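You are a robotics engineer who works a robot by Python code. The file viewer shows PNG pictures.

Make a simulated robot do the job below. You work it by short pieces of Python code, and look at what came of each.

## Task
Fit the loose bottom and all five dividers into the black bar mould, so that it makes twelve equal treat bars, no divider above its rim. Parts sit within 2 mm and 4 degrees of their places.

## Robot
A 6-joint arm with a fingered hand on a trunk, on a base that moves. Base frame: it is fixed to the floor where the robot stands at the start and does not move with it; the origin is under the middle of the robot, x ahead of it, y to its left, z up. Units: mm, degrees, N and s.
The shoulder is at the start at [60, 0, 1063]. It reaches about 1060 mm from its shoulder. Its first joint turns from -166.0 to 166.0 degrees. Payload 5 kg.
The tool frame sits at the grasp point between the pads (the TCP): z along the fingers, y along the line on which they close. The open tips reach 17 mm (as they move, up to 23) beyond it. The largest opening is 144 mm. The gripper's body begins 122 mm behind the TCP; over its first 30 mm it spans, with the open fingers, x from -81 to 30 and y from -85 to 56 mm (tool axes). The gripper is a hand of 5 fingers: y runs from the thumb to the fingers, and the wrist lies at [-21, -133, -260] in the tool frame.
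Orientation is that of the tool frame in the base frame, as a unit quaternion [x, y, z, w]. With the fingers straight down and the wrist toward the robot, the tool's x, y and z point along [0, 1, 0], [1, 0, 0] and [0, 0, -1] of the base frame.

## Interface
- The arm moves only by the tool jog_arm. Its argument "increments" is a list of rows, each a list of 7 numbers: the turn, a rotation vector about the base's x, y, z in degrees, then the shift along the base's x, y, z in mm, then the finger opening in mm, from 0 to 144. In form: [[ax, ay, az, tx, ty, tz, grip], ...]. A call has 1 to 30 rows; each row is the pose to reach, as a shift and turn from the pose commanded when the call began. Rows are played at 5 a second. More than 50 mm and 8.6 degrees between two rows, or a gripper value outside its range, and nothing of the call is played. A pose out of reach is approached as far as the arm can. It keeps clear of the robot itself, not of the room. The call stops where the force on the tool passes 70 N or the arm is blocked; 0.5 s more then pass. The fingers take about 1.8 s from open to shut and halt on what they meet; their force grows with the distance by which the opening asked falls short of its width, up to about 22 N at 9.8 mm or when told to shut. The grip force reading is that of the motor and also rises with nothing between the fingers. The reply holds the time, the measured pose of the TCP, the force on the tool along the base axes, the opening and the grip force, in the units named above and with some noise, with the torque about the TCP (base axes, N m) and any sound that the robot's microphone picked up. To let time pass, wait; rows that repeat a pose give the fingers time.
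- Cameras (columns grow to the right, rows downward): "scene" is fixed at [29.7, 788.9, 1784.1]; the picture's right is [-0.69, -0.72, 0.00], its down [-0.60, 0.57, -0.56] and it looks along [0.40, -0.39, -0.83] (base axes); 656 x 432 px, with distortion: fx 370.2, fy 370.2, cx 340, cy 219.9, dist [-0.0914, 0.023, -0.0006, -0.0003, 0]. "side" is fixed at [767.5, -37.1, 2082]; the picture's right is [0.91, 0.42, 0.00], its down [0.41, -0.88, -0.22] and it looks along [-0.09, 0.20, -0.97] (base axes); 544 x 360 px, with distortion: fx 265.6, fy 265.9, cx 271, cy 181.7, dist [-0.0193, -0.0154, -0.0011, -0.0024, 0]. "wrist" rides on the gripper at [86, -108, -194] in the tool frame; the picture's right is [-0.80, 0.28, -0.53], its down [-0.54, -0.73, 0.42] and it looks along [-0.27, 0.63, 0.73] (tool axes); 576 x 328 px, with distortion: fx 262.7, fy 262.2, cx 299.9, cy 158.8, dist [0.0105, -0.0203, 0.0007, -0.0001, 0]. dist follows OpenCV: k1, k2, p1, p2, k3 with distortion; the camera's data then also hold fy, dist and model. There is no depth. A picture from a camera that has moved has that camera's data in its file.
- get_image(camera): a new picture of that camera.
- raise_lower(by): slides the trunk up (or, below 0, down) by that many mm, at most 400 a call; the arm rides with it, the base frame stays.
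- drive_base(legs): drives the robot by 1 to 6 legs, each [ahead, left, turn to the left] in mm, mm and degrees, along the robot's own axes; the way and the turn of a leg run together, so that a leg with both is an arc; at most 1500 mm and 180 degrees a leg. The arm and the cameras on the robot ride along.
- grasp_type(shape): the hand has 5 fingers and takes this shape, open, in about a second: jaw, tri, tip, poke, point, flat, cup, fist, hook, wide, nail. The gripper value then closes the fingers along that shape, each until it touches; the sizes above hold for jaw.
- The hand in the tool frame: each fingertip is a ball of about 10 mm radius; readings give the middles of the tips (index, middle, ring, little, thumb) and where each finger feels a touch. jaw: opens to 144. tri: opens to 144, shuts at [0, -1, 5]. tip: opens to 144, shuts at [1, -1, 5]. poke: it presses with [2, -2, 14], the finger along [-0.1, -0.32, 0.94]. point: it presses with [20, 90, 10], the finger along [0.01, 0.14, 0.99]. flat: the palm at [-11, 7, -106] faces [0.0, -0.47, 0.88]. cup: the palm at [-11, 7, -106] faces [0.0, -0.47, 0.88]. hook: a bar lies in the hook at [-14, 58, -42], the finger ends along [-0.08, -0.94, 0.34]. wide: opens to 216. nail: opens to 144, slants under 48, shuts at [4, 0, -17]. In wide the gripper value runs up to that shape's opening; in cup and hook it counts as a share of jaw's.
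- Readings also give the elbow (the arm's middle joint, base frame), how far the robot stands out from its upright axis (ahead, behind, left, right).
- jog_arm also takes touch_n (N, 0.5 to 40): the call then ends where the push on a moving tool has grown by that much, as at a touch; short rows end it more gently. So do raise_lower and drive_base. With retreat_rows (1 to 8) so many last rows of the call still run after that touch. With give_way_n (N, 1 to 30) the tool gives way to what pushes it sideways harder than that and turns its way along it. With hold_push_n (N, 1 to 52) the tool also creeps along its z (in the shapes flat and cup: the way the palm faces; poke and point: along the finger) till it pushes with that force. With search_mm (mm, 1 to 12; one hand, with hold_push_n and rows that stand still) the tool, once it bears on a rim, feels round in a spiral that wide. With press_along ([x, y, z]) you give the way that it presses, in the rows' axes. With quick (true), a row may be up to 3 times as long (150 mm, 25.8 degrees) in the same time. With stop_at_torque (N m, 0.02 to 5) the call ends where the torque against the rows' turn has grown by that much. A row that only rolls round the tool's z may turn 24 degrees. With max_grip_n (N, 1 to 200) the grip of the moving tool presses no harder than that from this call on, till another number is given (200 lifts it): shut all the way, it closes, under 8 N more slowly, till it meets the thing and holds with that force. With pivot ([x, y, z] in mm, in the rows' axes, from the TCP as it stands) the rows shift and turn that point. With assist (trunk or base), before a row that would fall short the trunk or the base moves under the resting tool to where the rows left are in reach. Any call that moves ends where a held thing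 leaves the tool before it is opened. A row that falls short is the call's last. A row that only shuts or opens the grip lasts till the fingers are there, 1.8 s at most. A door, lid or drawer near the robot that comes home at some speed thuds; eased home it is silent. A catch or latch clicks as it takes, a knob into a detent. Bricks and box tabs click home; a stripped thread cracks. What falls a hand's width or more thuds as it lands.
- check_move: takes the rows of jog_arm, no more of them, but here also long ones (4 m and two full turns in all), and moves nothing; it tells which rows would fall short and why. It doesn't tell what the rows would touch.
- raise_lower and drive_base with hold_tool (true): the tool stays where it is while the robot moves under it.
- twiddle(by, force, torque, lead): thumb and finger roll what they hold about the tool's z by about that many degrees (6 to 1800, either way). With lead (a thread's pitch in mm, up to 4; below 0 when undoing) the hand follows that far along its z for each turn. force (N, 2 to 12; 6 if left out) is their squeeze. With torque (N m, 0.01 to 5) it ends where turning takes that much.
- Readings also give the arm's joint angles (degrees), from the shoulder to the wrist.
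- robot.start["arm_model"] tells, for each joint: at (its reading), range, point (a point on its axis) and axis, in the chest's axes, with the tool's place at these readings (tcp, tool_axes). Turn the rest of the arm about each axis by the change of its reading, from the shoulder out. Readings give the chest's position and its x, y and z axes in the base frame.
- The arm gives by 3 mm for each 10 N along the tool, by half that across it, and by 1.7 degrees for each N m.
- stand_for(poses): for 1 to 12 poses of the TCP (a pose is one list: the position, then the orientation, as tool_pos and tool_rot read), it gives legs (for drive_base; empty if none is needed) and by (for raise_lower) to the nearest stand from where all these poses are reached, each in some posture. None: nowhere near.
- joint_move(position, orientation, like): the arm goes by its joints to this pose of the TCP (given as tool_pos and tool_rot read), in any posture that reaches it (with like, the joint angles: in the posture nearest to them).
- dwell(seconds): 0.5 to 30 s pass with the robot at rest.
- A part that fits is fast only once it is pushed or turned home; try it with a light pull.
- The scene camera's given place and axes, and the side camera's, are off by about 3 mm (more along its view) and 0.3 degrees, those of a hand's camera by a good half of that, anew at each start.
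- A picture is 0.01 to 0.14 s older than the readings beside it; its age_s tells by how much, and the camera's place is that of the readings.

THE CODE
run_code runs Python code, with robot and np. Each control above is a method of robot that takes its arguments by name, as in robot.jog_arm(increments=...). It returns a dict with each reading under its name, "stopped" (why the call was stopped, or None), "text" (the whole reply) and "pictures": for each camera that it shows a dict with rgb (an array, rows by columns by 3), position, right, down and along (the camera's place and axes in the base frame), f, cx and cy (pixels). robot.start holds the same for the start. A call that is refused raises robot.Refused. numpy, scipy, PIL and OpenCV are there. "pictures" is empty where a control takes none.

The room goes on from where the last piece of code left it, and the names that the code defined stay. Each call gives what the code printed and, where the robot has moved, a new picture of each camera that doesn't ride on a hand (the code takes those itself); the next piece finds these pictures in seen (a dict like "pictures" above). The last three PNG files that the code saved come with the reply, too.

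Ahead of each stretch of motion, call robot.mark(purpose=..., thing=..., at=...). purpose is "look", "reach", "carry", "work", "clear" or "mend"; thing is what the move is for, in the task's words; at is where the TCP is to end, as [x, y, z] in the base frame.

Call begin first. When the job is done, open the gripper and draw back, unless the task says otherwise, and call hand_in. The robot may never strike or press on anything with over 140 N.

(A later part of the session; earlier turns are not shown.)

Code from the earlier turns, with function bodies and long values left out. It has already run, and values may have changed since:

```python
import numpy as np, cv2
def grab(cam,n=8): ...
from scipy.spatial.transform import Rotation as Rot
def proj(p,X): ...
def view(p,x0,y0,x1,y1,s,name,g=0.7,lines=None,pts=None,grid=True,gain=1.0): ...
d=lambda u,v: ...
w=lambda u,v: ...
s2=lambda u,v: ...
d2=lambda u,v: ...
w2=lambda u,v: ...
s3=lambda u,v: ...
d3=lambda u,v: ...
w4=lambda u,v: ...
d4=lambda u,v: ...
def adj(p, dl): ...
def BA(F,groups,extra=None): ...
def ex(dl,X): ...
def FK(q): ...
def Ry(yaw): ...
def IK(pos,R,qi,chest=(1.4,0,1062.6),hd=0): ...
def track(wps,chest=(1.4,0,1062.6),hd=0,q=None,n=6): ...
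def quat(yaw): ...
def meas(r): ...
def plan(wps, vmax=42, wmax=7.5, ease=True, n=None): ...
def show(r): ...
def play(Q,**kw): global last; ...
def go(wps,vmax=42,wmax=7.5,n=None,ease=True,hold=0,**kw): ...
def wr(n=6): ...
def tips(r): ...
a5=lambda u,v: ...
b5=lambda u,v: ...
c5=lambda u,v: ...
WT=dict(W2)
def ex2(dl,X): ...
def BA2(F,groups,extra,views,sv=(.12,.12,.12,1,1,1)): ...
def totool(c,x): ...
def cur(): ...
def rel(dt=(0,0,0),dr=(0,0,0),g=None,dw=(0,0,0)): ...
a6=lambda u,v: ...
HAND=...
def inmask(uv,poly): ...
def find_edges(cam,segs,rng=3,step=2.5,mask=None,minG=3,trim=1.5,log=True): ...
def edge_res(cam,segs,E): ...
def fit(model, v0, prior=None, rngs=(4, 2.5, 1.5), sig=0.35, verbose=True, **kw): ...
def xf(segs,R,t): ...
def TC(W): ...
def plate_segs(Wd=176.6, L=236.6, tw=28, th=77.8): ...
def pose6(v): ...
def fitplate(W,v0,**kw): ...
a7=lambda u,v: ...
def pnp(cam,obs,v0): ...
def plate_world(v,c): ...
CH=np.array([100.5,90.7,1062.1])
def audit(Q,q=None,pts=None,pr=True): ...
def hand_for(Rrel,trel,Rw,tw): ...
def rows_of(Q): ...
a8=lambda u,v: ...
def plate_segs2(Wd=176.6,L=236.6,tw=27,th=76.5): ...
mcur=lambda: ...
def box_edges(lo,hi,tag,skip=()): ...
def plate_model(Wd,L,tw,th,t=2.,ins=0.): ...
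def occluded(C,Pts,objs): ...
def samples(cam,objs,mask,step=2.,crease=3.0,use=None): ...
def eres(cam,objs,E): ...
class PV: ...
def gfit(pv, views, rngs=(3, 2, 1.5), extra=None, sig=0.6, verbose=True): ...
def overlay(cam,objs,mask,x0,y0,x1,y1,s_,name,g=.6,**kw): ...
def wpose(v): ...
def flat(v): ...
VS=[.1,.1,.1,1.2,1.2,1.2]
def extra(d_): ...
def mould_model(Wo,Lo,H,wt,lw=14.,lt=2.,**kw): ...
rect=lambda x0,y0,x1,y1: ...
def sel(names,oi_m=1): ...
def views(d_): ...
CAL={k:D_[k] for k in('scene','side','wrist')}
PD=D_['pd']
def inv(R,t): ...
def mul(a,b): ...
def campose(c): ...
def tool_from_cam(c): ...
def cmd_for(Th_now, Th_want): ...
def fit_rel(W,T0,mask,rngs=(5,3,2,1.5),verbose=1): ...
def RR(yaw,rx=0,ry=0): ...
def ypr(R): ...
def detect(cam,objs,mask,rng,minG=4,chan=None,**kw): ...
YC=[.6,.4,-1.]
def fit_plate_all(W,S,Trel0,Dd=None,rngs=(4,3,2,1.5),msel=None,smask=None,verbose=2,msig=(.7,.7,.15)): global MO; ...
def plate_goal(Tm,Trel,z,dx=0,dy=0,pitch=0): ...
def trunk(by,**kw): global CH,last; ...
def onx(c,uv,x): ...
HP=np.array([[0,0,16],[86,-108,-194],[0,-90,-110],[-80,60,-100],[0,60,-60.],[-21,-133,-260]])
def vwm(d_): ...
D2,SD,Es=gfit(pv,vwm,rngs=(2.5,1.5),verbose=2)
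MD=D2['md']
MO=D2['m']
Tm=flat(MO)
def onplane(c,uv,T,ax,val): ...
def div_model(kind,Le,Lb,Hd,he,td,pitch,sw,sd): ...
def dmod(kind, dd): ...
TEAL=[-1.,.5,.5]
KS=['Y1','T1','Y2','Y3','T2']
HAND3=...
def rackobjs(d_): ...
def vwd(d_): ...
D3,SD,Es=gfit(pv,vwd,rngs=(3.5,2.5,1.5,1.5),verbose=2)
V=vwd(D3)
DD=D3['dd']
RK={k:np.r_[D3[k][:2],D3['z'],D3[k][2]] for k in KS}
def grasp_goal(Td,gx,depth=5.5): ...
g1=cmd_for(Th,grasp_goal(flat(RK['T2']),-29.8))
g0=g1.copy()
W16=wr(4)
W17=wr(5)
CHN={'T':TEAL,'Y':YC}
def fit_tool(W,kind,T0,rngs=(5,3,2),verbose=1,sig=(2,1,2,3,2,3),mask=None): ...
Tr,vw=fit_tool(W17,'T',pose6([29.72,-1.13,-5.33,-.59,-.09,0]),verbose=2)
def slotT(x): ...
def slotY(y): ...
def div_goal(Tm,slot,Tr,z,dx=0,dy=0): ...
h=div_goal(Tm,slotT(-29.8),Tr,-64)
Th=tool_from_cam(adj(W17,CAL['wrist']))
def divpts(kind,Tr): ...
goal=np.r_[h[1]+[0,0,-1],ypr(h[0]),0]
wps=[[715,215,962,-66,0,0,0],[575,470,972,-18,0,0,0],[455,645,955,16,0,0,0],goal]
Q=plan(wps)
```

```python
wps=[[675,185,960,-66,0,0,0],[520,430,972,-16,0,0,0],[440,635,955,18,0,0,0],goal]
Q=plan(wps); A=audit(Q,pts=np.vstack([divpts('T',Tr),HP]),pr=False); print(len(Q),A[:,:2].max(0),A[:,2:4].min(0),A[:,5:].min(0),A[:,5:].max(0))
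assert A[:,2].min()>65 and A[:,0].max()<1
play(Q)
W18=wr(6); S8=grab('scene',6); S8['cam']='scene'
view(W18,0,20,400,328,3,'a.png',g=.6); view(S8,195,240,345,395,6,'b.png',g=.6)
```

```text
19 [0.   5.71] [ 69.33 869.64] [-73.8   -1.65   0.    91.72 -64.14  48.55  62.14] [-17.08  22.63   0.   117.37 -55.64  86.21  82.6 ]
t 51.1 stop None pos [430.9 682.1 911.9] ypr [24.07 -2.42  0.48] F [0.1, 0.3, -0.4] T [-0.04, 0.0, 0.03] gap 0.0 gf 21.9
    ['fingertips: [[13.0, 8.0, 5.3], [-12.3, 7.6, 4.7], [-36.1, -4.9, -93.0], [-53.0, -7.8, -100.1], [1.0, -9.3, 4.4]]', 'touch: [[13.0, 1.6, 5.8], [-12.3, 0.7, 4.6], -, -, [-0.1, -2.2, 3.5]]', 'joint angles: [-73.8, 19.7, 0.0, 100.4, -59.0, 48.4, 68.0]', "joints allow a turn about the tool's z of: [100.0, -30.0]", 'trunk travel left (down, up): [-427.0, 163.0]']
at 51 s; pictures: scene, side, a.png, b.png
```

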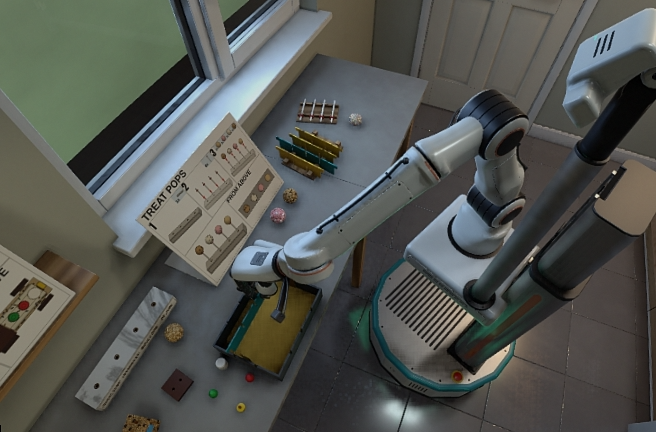

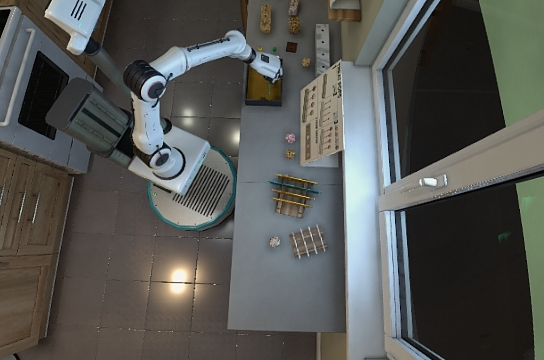

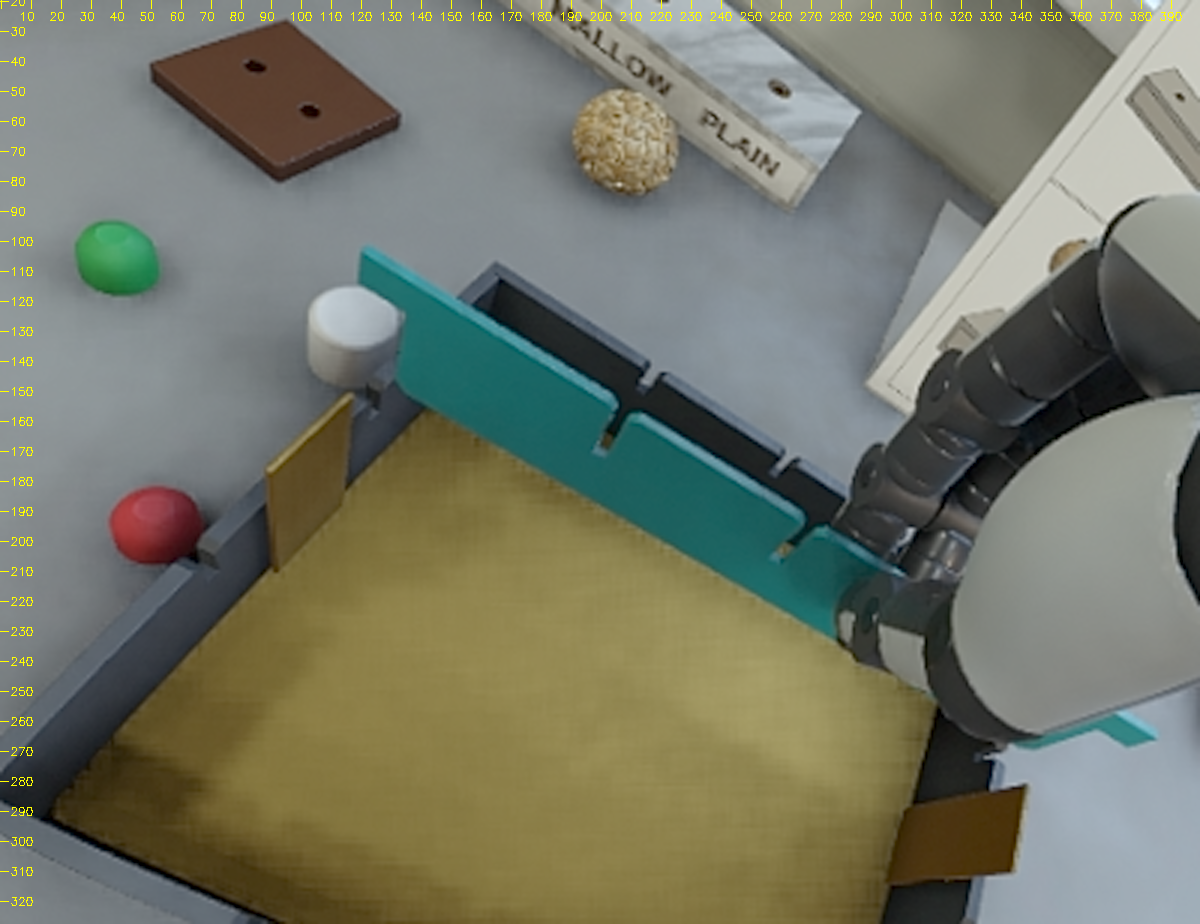

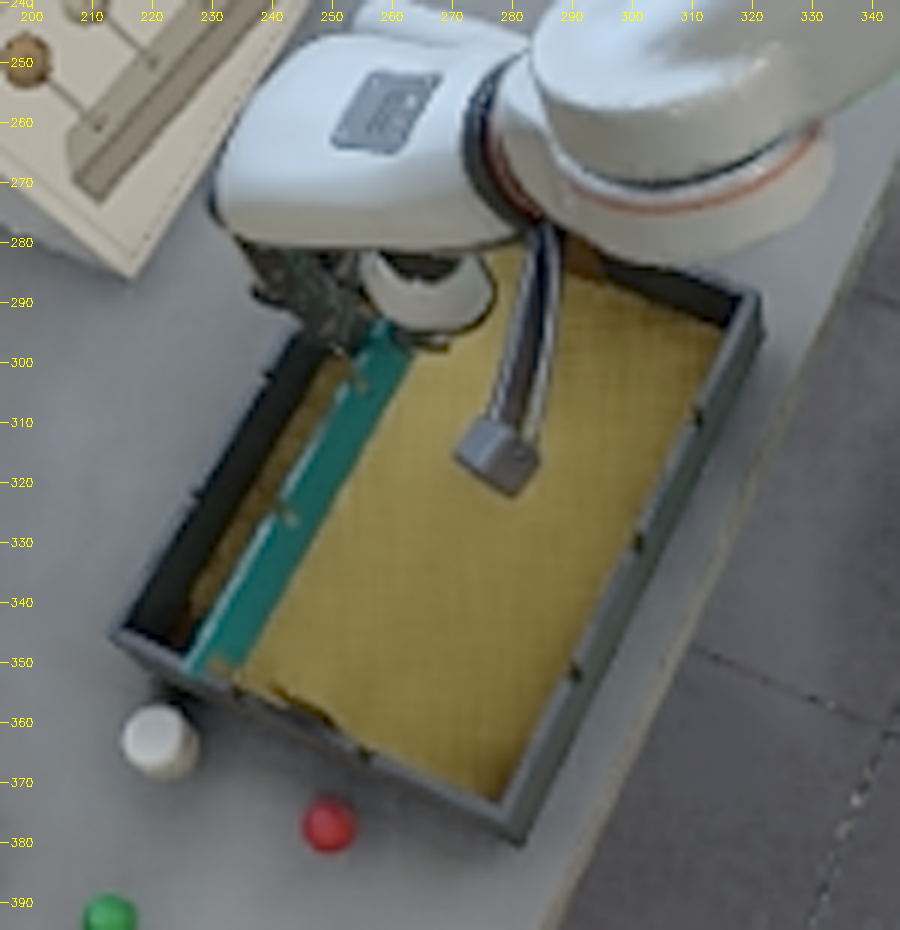

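```python
HM=np.array([[576,328],[576,120],[400,78],[372,84],[360,96],[318,132],[306,138],[302,158],[288,166],[281,178],[275,194],[290,204],[284,210],[276,220],[277,234],[284,244],[305,254],[320,266],[340,269],[372,259],[420,240],[450,290],[480,328]],np.float32)
_mm2=mould_model
def mould_model(Wo,Lo,H,wt,lw=14.,lt=2.):
    bx,E=_mm2(Wo,Lo,H,wt,lw,lt,nx=29.8,ny=59.6); a,b=Wo/2,Lo/2; v=lambda *x:np.array(x,float)
    E=[e for e in E if e[4][0] not in 'lL']
    for sg in(1,-1):
        for s_ in(1,-1):
            for c in(-29.8,29.8):
                for y,ny_ in((sg*b,sg),(sg*(b-wt),-sg)): E.append((v(c+s_*1.95,y,3),v(c+s_*1.95,y,13.3),v(0,ny_,0),v(-s_,0,0),'nT'))
            for c in(-59.6,0,59.6):
                for x,nx_ in((sg*a,sg),(sg*(a-wt),-sg)): E.append((v(x,c+s_*1.95,3),v(x,c+s_*1.95,13.3),v(nx_,0,0),v(0,-s_,0),'nY'))
    return bx[:4],E
MM=mould_model(*MD); PM=plate_model(*PD)
def v6(T): return np.r_[T[1],Rot.from_matrix(T[0]).as_rotvec(degrees=True)]
PL=v6(mul(inv(*flat(D2['m'])),wpose(D2['p']))); print(PL)
PLACED=[]   # (kind,slot,offset6)
def armmask(c,Th,r):
    q=np.array(r['joint angles']); pts=[np.array(x)+CH for x in FK(q)[2]]
    T=lambda x:Th[0]@np.array(x,float)+Th[1]
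    caps=[(T([0,15,0]),T([0,45,-50]),26),(T([0,-15,0]),T([0,-55,-110]),24),(T([-25,25,-75]),T([-22,-40,-160]),62),(T([-22,-40,-160]),pts[4],55),(pts[4],pts[2],62),(T([86,-108,-194]),T([-21,-80,-200]),22),(pts[2],pts[1],80)]
    out=[]
    for A,B,rad in caps:
        P_=[]
        for x in(A,B):
            d_=(x-c['position'])@c['along']; u=proj(c,x)[0]; P_+=[u+rad*c['f']/d_*1.1*np.array([np.cos(t),np.sin(t)]) for t in np.linspace(0,6.28,14)]
        out.append(cv2.convexHull(np.array(P_,np.float32))[:,0])
    return out
def fit_mould(W,S,kind=None,slot=None,Tr0=None,rngs=(3,2),tsig=(1,.7,1,1.5,1,1.5),msig=(.5,.5,.1,.12),verbose=1,hm=None,psig=(.7,.7,.7,.15,.15,.3),dsig=(.5,.4,.4,.7,.2,.15)):
    ids=['w','m','pl']+['d%d'%i for i in range(len(PLACED))]+(['h'] if kind else [])
    mu={'w':np.zeros(6),'m':MO.copy(),'pl':PL.copy()}; sg={'w':VS,'m':msig,'pl':psig}
    for i,p_ in enumerate(PLACED): mu['d%d'%i]=p_[2].copy(); sg['d%d'%i]=dsig
    if kind: mu['h']=v6(Tr0); sg['h']=tsig
    val=dict(mu); kinds=[None,'Y']+[p_[0] for p_ in PLACED]+([kind] if kind else []); DM={k:dmod(k,DD) for k in'TY'}
    Sc=adj(S,CAL['scene']) if S is not None else None
    am=armmask(Sc,tool_from_cam(adj(W,CAL['wrist'])),W['r']) if S is not None else None
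    for ph,rg in((0,rngs),(1,(1.3,1.2))):
        pv=PV()
        for k in ids: pv.add(k,val[k],sg[k],mu[k])
        def vw(d_):
            c=adj(W,CAL['wrist']+d_['w']); Tm=flat(d_['m']); ob=[(MM,*Tm),(PM,*mul(Tm,pose6(d_['pl'])))]
            ob+=[(DM[p_[0]],*mul(mul(Tm,p_[1]),pose6(d_['d%d'%i]))) for i,p_ in enumerate(PLACED)]
            if kind: ob.append((DM[kind],*mul(tool_from_cam(c),pose6(d_['h']))))
            ch={i:CHN[k] for i,k in enumerate(kinds) if k}
            if ph==0: kw={'crease':.01,'chan':ch,'use':lambda oi,nm,sil,uv:(oi==0 and nm[0]!='n') or (oi>0 and sil and nm[:4]!='slot')}
            else: kw={'crease':2.2,'chan':{1:YC},'use':lambda oi,nm,sil,uv:oi!=1 or sil}
            V=[(c,ob,[HM if hm is None else hm],kw)]
            if S is not None: V.append((Sc,ob,am,{'crease':.01,'chan':ch,'use':lambda oi,nm,sil,uv:(oi==0 and nm in('ix-','iy-','bx+')) or (oi>1 and sil and nm[:3]=='bot')}))
            return V
        val,sd,E=gfit(pv,vw,rg,verbose=verbose if ph else 0)
    V=vw(val); Th=tool_from_cam(V[0][0]); Tm=flat(val['m']); out=dict(Th=Th,Tm=Tm,V=V,val=val,sd=sd)
    print('mould',val['m'],sd['m'],'w',val['w'],'\nplate',val['pl'],sd['pl'])
    for i in range(len(PLACED)): print('placed',i,val['d%d'%i],sd['d%d'%i])
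    if kind:
        Tr=pose6(val['h']); Td=mul(inv(*mul(Tm,slot)),mul(Th,Tr)); a=DD[1 if kind=='T' else 3]/2
        print('in hand',val['h'],sd['h']); print('in slot',v6(Td)); print(np.array([[a,0,0],[-a,0,0],[a,0,50.5],[-a,0,50.5]])@Td[0].T+Td[1]); out.update(Tr=Tr,Td=Td)
    return out
Tr,vw=fit_tool(W18,'T',Tr,mask=[HM])
f=fit_mould(W18,S8,'T',slotT(-29.8),Tr,verbose=2)
overlay(*f['V'][0][:3],0,80,400,328,3,'a.png'); overlay(*f['V'][1][:3],195,240,345,395,6,'b.png'); overlay(*f['V'][0][:3],80,90,230,220,8,'c.png')
```

```text
[   1.71 -117.27   48.81    0.11    0.43    0.56]
  n 196 med 0.04 
[29.69  1.23 -6.54  3.47 -1.47  1.14] [0.72 0.34 0.54 0.19 0.48 0.29]
  n 302 med 0.08 
[30.49  1.45 -6.01  3.49 -1.97  1.42] [0.18 0.17 0.3  0.12 0.16 0.09]
  n 776 med 0.10 0ix+(39)-0.16 0ix-(50)0.01 0iy+(54)0.05 0iy-(6)0.50 0nT(4)0.02 0nY(4)-0.10 0ox+(27)0.55 0ox-(49)0.04 0oy+(50)-0.28 0oy-(5)0.55 1p:x+z+(29)0.09 1p:y+z-(60)-0.06 1p:y-z-(22)-0.01 1tA:x+y-(16)0.05 1tA:x-y+(15)-0.31 1tA:y-z-(13)-0.07 1tB:x+y+(12)0.61 1tB:x-y-(13)0.14 1tB:y+z-(17)0.24 2bot-(74)-0.01 2ebot+(7)0.07 2ebot-(4)-0.20 2eend+(3)0.10 2eend-(3)-0.07 2end+(6)-0.07 2end-(10)0.03 2slot+(7)0.25 2slot-(8)-0.35 2top+(82)-0.00 2top-(86)0.01
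  n 87 med 0.04 0bx+(45)0.02 0ix-(18)-0.04 2bot-(24)-0.03
mould [389.97 698.69 857.14 113.22] [0.25 0.43 0.1  0.08] w [ 0.    0.13 -0.01  0.52  0.81  0.1 ] 
plate [   1.08 -118.36   49.73   -0.16    0.47    0.32] [0.23 0.11 0.3  0.1  0.12 0.07]
in hand [30.5   1.53 -5.87  3.51 -2.    1.44] [0.21 0.17 0.3  0.12 0.17 0.1 ]
in slot [ -1.89   1.97 -61.57   1.04  -1.61   0.67]
[[ 116.77    3.32  -58.22]
 [-120.55    0.63  -64.92]
 [ 115.36    2.4    -7.74]
 [-121.96   -0.3   -14.45]]
at 51 s; pictures: a.png, b.png, c.png
```

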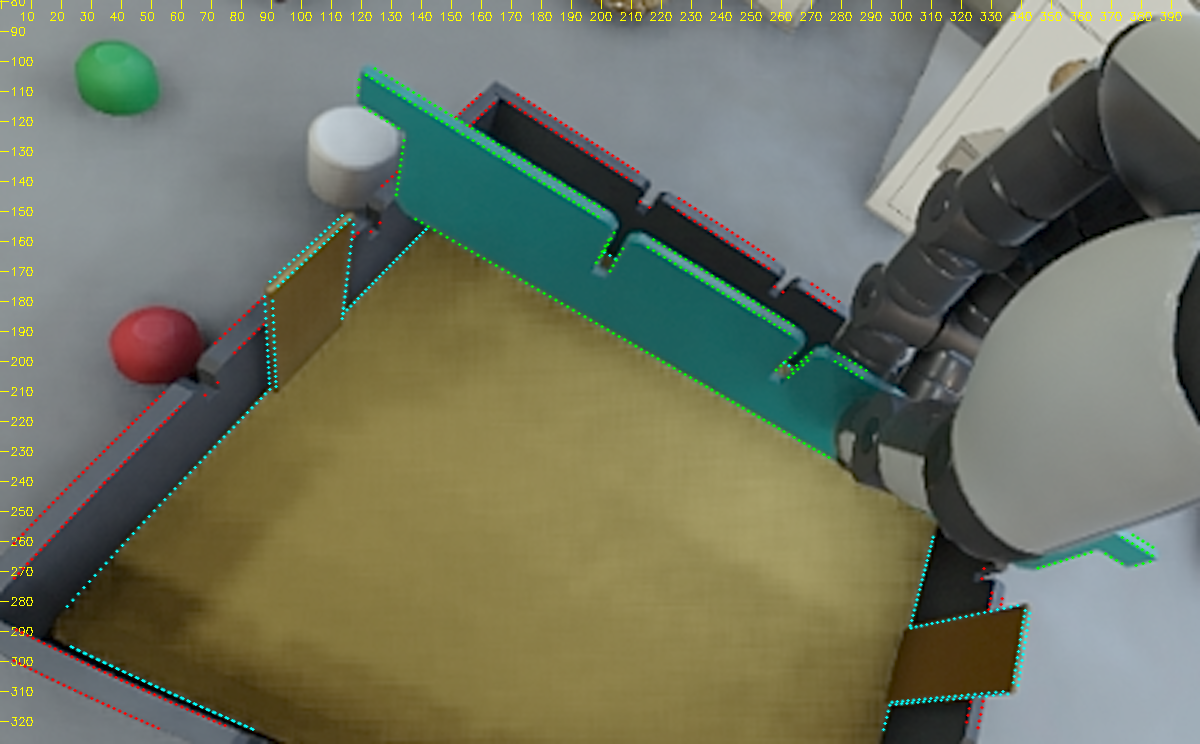

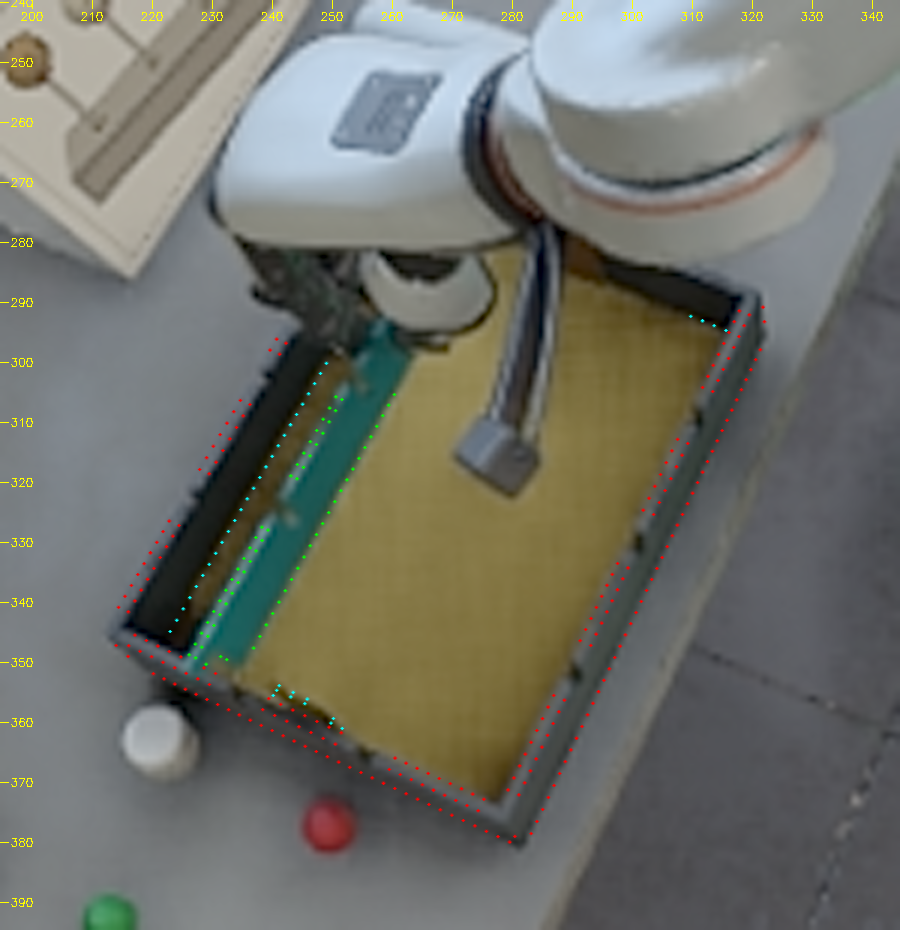

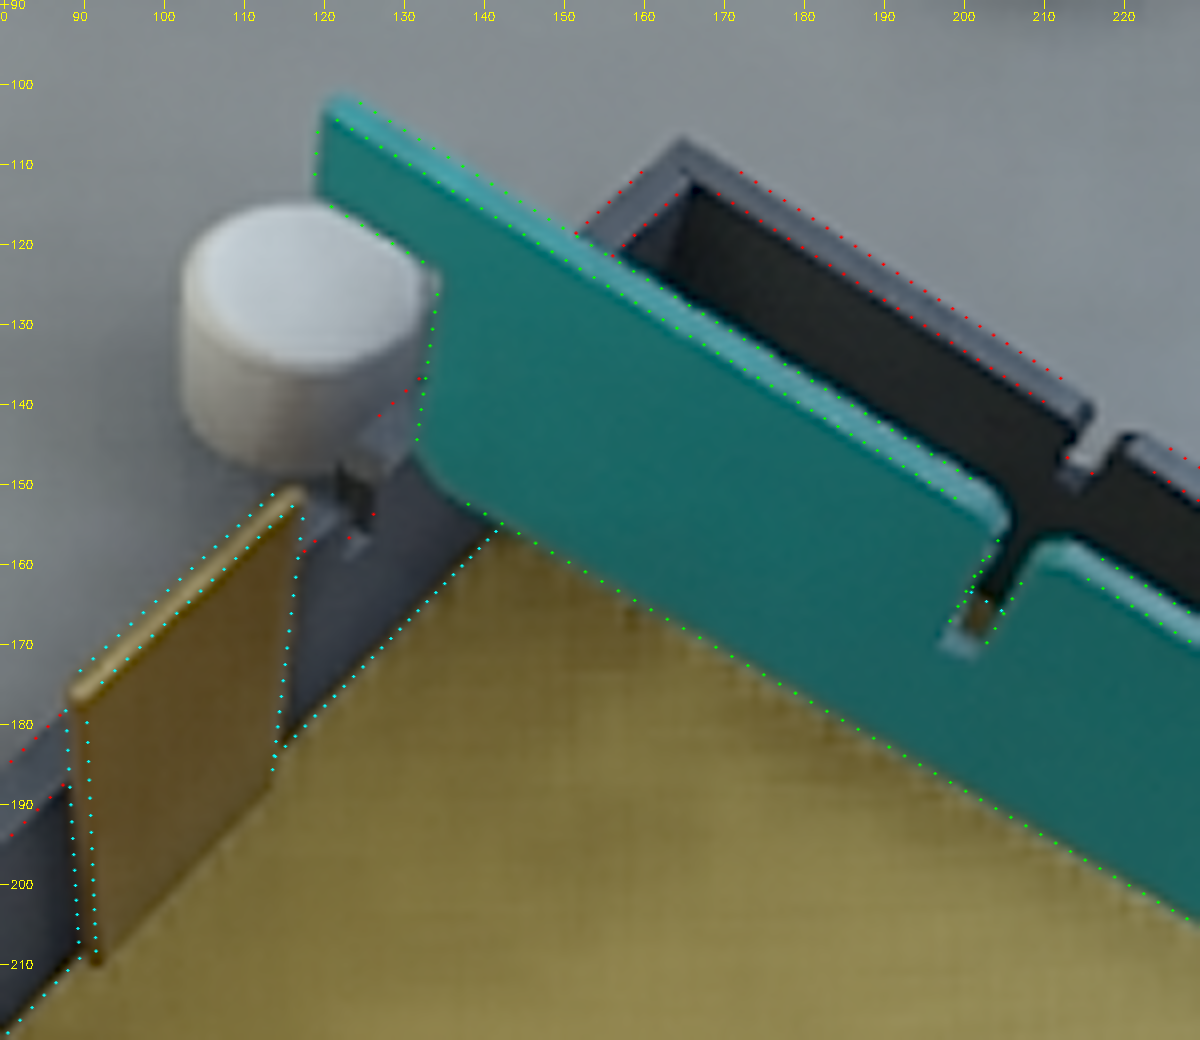

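```python
MO=f['val']['m']; PL=f['val']['pl']
def dgoal(f,slot,z,dx=0,dy=0,rot=(0,0,0)):
    T=mul(mul(f['Tm'],slot),(Rot.from_rotvec(rot,degrees=True).as_matrix(),np.array([dx,dy,z])))
    return cmd_for(f['Th'],mul(T,inv(*f['Tr'])))
sl=slotT(-29.8)
Q=np.array([dgoal(f,sl,z,rot=(0,.3,0)) for z in(-58,-54,-49,-44,-38,-32,-26,-21,-18)]); print(Q[[0,-1]],cur())
play(Q,touch_n=4)
W19=wr(6); S9=grab('scene',6); S9['cam']='scene'
Tr,vw=fit_tool(W19,'T',f['Tr'],mask=[HM])
f=fit_mould(W19,S9,'T',sl,Tr,verbose=2)
overlay(*f['V'][0][:3],0,60,400,328,3,'a.png'); view(W19,90,85,190,175,11,'b.png',g=.6); view(W19,310,225,400,305,11,'c.png',g=.6)
```

```text
[[427.54 684.24 907.69  24.65  -3.53   2.33   0.  ]
 [427.54 684.24 867.69  24.65  -3.53   2.33   0.  ]] [429.75 682.9  912.28  24.08  -2.45   0.43   0.  ]
t 53.6 stop stopped in row 9: the force on the tool changed by as much as was asked; the commanded pose now lies on the row's line, as far along as the tool got pos [427.7 683.2 872. ] ypr [24.77 -3.51  2.38] F [-0.9, -0.2, -0.5] T [-0.03, 0.0, -0.03] gap 0.0 gf 22.6
    ['fingertips: [[12.0, 8.2, 4.9], [-10.5, 8.5, 5.2], [-36.1, -4.9, -93.0], [-53.0, -7.8, -100.1], [1.0, -9.3, 4.4]]', 'touch: [[11.7, 1.1, 4.3], [-11.4, 1.2, 5.3], -, -, [-0.1, -2.4, 3.8]]', 'joint angles: [-73.7, 21.6, 0.0, 104.6, -64.4, 41.4, 79.1]', "joints allow a turn about the tool's z of: [120.0, -30.0]", 'trunk travel left (down, up): [-428.0, 162.0]', "stopped in row 9: the force on the tool changed by as much as was asked; the commanded pose now lies on the row's line, as far along as the tool got"]
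  n 188 med 0.03 
[30.65  1.21 -5.92  3.68 -1.56  0.56] [0.78 0.37 0.6  0.2  0.55 0.33]
  n 301 med 0.08 
[30.49  1.06 -5.98  3.63 -1.43  0.5 ] [0.18 0.17 0.3  0.12 0.17 0.1 ]
  n 813 med 0.09 0ix+(6)-0.44 0ix-(50)-0.00 0iy+(66)0.08 0iy-(7)0.18 0nT(3)0.49 0nY(4)-0.12 0ox+(30)0.02 0ox-(50)0.03 0oy+(62)-0.11 0oy-(6)0.15 1p:x+z+(6)0.12 1p:x-z-(45)-0.01 1p:y+z-(53)-0.05 1p:y-z-(14)-0.11 1tA:x+y-(23)0.06 1tA:x-y+(20)-0.12 1tA:y-z-(14)0.04 1tB:x+y+(21)0.43 1tB:x-y-(20)-0.12 1tB:y+z-(18)0.13 2bot-(74)-0.00 2ebot+(7)0.22 2ebot-(4)-0.15 2eend+(3)0.13 2eend-(3)-0.09 2end+(8)-0.05 2end-(8)0.05 2slot+(11)0.15 2slot-(11)-0.16 2top+(80)-0.01 2top-(86)-0.00
  n 85 med 0.05 0bx+(45)0.01 0ix-(17)-0.04 2bot-(23)-0.03
mould [389.92 698.69 857.15 113.19] [0.25 0.43 0.1  0.07] w [ 0.02  0.02  0.03 -0.07 -0.13  0.95] 
plate [   0.55 -118.27   50.29   -0.27    0.4     0.26] [0.18 0.08 0.24 0.09 0.09 0.06]
in hand [30.49  1.05 -6.    3.62 -1.43  0.5 ] [0.17 0.16 0.28 0.11 0.17 0.1 ]
in slot [ -0.07   0.03 -21.66  -0.02   0.74  -1.09]
[[ 118.61   -2.23  -23.18]
 [-118.76    2.29  -20.13]
 [ 119.26   -2.22   27.31]
 [-118.11    2.3    30.37]]
at 54 s; pictures: scene, side, a.png, b.png, c.png
```

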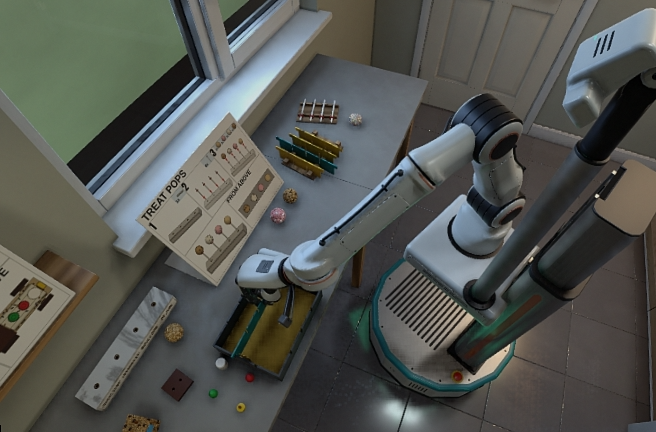

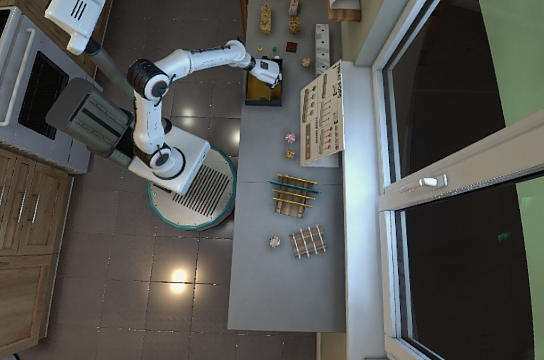

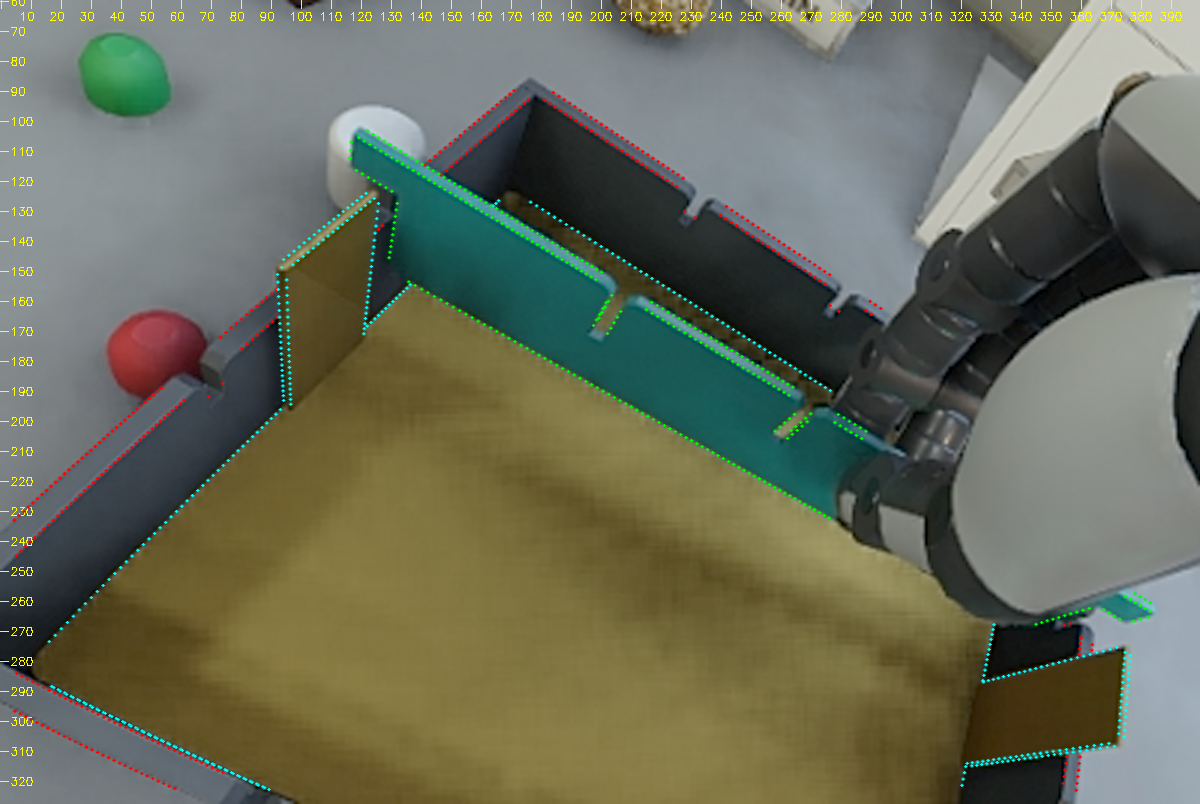

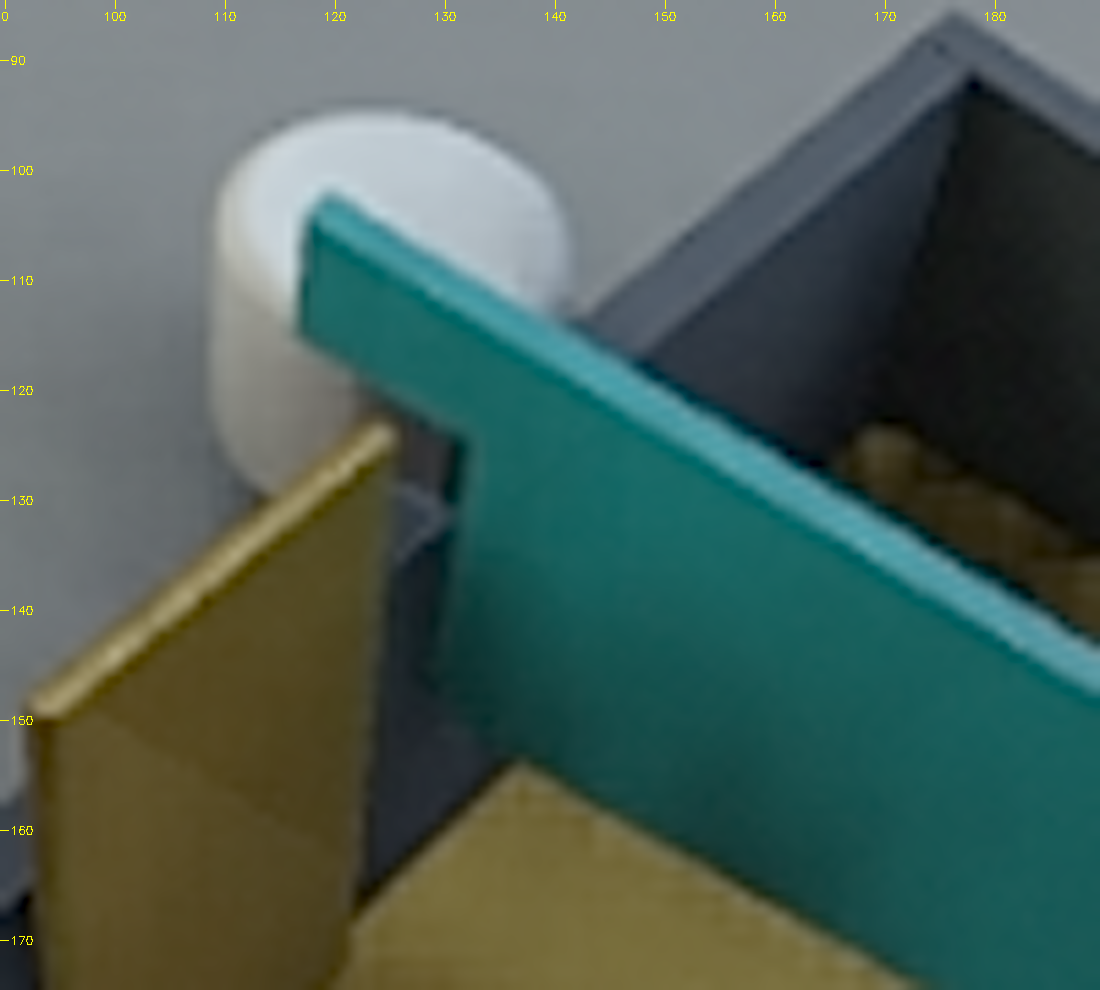

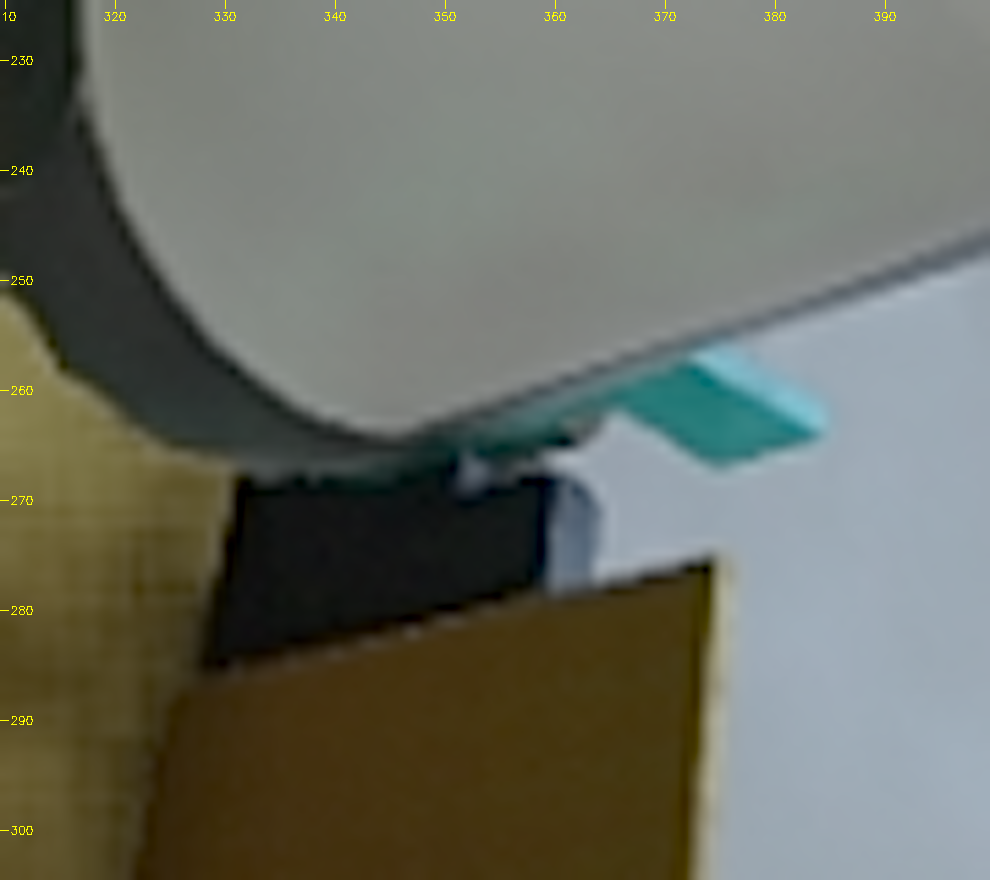

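```python
MO=f['val']['m']; PL=f['val']['pl']
Q=np.array([dgoal(f,sl,z) for z in(-20.5,-17,-14,-11,-8,-5,-2.5,-.5,.5)]); print(Q[[0,-1]],cur())
play(Q,touch_n=6)
W20=wr(6); S10=grab('scene',6); S10['cam']='scene'
Tr,vw=fit_tool(W20,'T',f['Tr'],mask=[HM])
f=fit_mould(W20,S10,'T',sl,Tr,verbose=1)
overlay(*f['V'][0][:3],0,60,400,328,3,'a.png'); view(W20,90,85,190,175,11,'b.png',g=.6); view(W20,310,225,400,305,11,'c.png',g=.6)
```

```text
[[427.15 682.95 871.23  23.73  -3.47   1.65   0.  ]
 [427.15 682.95 850.23  23.73  -3.47   1.65   0.  ]] [427.7  683.2  872.    24.77  -3.51   2.38   0.  ]
t 56.0 stop stopped in row 9: the force on the tool changed by as much as was asked; the commanded pose now lies on the row's line, as far along as the tool got pos [427.6 682.6 853.6] ypr [23.71 -3.77  1.78] F [2.4, 0.6, -1.1] T [0.01, 0.0, -0.01] gap 0.0 gf 22.0
    ['fingertips: [[12.0, 8.2, 4.9], [-12.1, 7.7, 5.9], [-36.1, -4.9, -93.0], [-53.0, -7.8, -100.1], [1.0, -9.3, 4.4]]', 'touch: [[11.5, 0.6, 4.9], [-12.4, 1.0, 5.1], -, -, [-0.8, -1.6, 3.6]]', 'joint angles: [-74.3, 23.4, 0.0, 104.8, -67.2, 41.7, 83.2]', "joints allow a turn about the tool's z of: [120.0, -30.0]", 'trunk travel left (down, up): [-428.0, 162.0]', "stopped in row 9: the force on the tool changed by as much as was asked; the commanded pose now lies on the row's line, as far along as the tool got"]
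  n 166 med 0.02 
[30.5   1.5  -5.61  3.51 -0.9   0.68] [0.78 0.41 0.67 0.21 0.58 0.34]
  n 280 med 0.08 
[30.27  1.06 -6.3   3.44 -0.72  0.55] [0.17 0.23 0.41 0.12 0.23 0.14]
  n 818 med 0.09 
  n 80 med 0.06 
mould [389.82 698.66 857.16 113.15] [0.25 0.43 0.1  0.08] w [ 0.1   0.02  0.06  0.48 -1.22  1.52] 
plate [   0.46 -118.28   50.48   -0.33    0.38    0.25] [0.17 0.07 0.21 0.09 0.09 0.06]
in hand [30.25  1.08 -6.26  3.43 -0.69  0.53] [0.17 0.23 0.4  0.12 0.24 0.14]
in slot [-0.15 -0.24 -3.73 -0.39  1.1   0.06]
[[ 118.54   -0.12   -6.01]
 [-118.85   -0.35   -1.45]
 [ 119.51    0.22   44.48]
 [-117.88   -0.     49.04]]
at 56 s; pictures: scene, side, a.png, b.png, c.png
```

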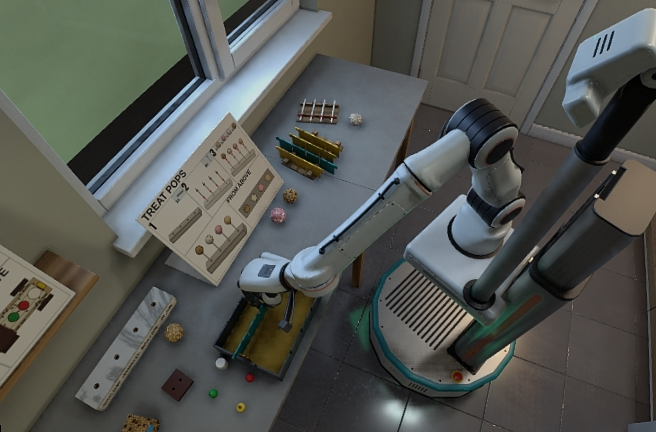

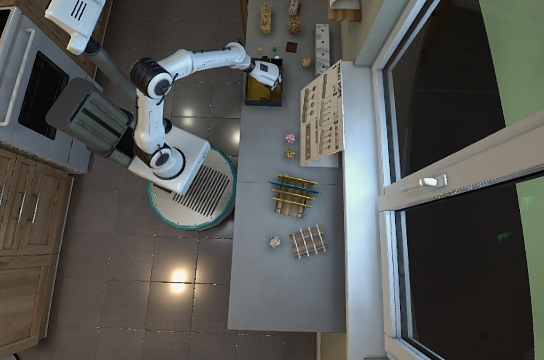

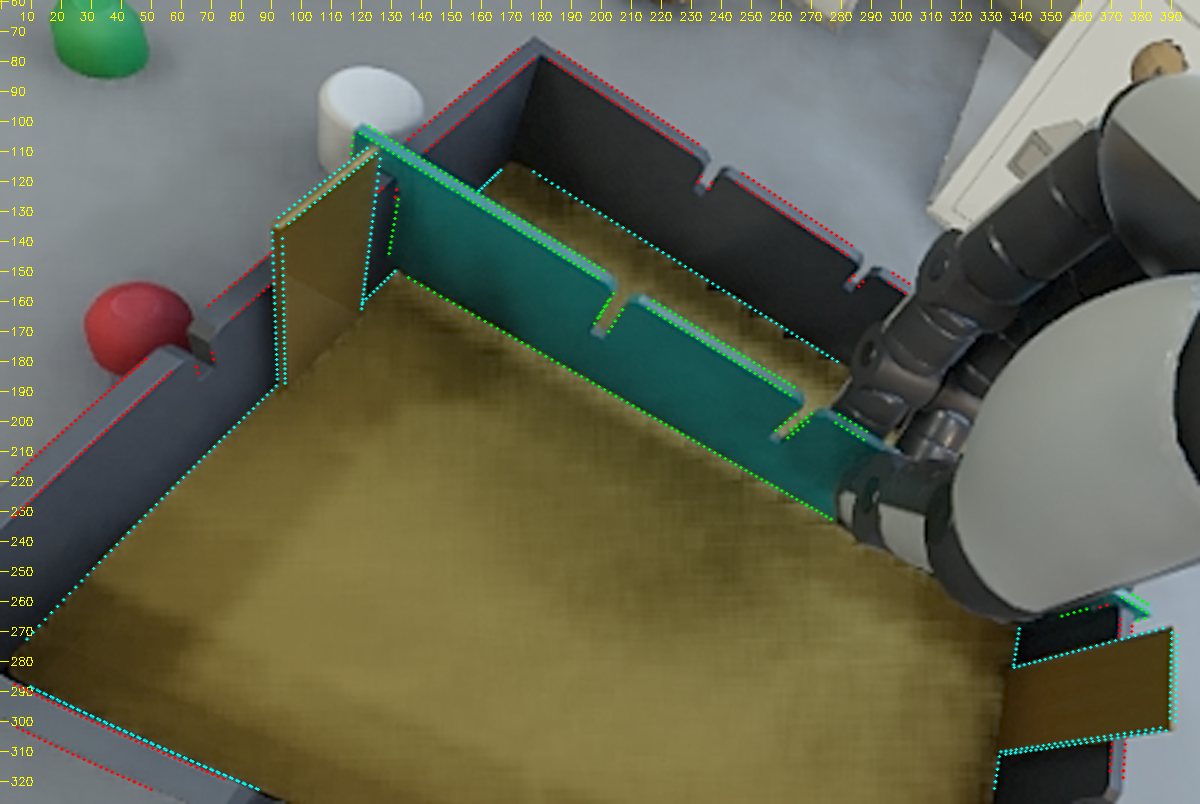

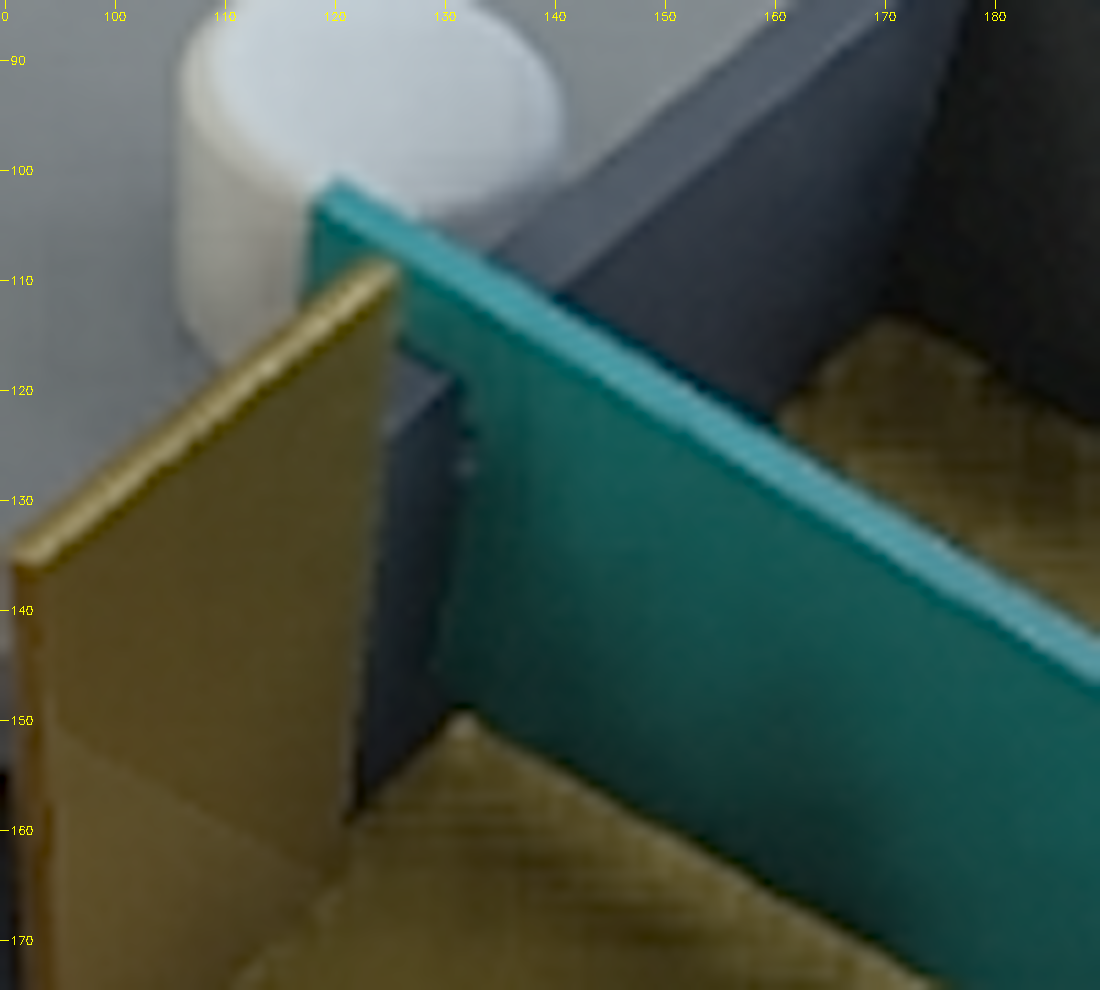

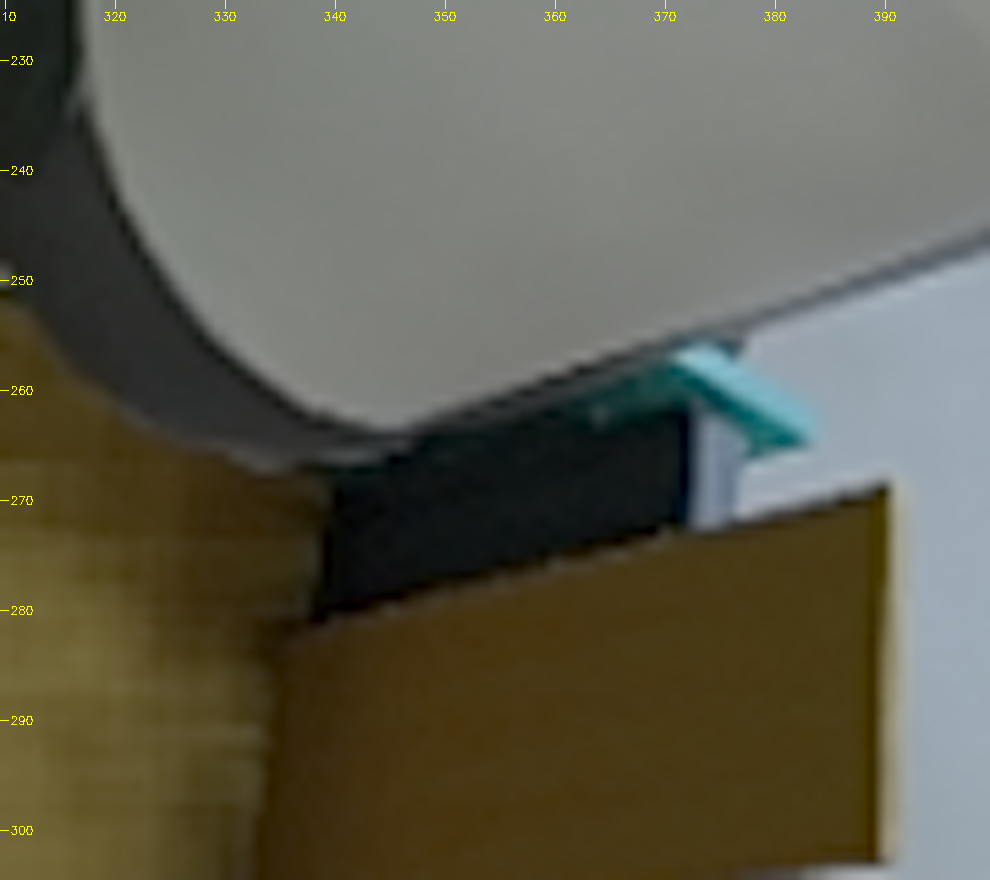

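```python
MO=f['val']['m']; PL=f['val']['pl']
robot.mark(purpose='work',thing='first teal (long) divider (press home)',at=[427.5,683,850])
Q=np.array([dgoal(f,sl,z,dy=.3,rot=(0,ry,0)) for z,ry in((-2.8,.3),(-2,-.3),(-1,-.4),(0,-.4),(1,-.4),(1.5,-.4))]); print(Q[[0,-1]],cur())
play(Q,touch_n=10)
W21=wr(6); S11=grab('scene',6); S11['cam']='scene'
Tr,vw=fit_tool(W21,'T',f['Tr'],mask=[HM])
f=fit_mould(W21,S11,'T',sl,Tr,verbose=1)
view(W21,90,85,190,175,11,'b.png',g=.6); view(W21,310,225,400,305,11,'c.png',g=.6)
```

```text
[[428.06 682.86 853.09  23.82  -3.37   0.98   0.  ]
 [428.09 682.78 849.16  23.86  -3.36   0.28   0.  ]] [427.6  682.6  853.6   23.71  -3.77   1.78   0.  ]
t 57.4 stop None pos [426.6 683.  851.5] ypr [23.76 -3.18  0.16] F [1.1, 0.7, 1.6] T [-0.02, 0.01, -0.01] gap 0.0 gf 21.6
    ['fingertips: [[12.0, 8.2, 4.9], [-12.1, 7.7, 5.9], [-36.1, -4.9, -93.0], [-53.0, -7.8, -100.1], [1.0, -9.3, 4.4]]', 'touch: [[11.7, 1.2, 5.4], [-11.3, 1.1, 5.2], -, -, [0.6, -2.1, 3.4]]', 'joint angles: [-74.5, 24.6, 0.0, 103.1, -66.0, 43.7, 80.0]', "joints allow a turn about the tool's z of: [110.0, -30.0]", 'trunk travel left (down, up): [-428.0, 162.0]']
  n 149 med 0.03 
[29.2   1.71 -5.51  4.01 -0.1   0.57] [0.95 0.47 0.77 0.23 0.66 0.4 ]
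  n 258 med 0.10 
[30.14  1.11 -6.47  3.81 -0.16  0.6 ] [0.17 0.22 0.39 0.14 0.25 0.15]
  n 793 med 0.11 
  n 55 med 0.06 
mould [389.78 698.72 857.16 113.15] [0.27 0.43 0.1  0.08] w [ 0.11  0.01  0.12  0.61 -0.59  0.88] 
plate [   0.63 -118.3    50.47   -0.4     0.34    0.22] [0.16 0.07 0.23 0.08 0.09 0.05]
in hand [30.15  1.08 -6.51  3.69 -0.18  0.61] [0.17 0.25 0.43 1.15 0.27 0.16]
in slot [ 0.14 -0.1  -0.17  0.52 -0.1   0.08]
[[ 118.85    0.08    0.04]
 [-118.58   -0.27   -0.38]
 [ 118.77   -0.38   50.53]
 [-118.66   -0.73   50.12]]
at 57 s; pictures: scene, side, b.png, c.png
```

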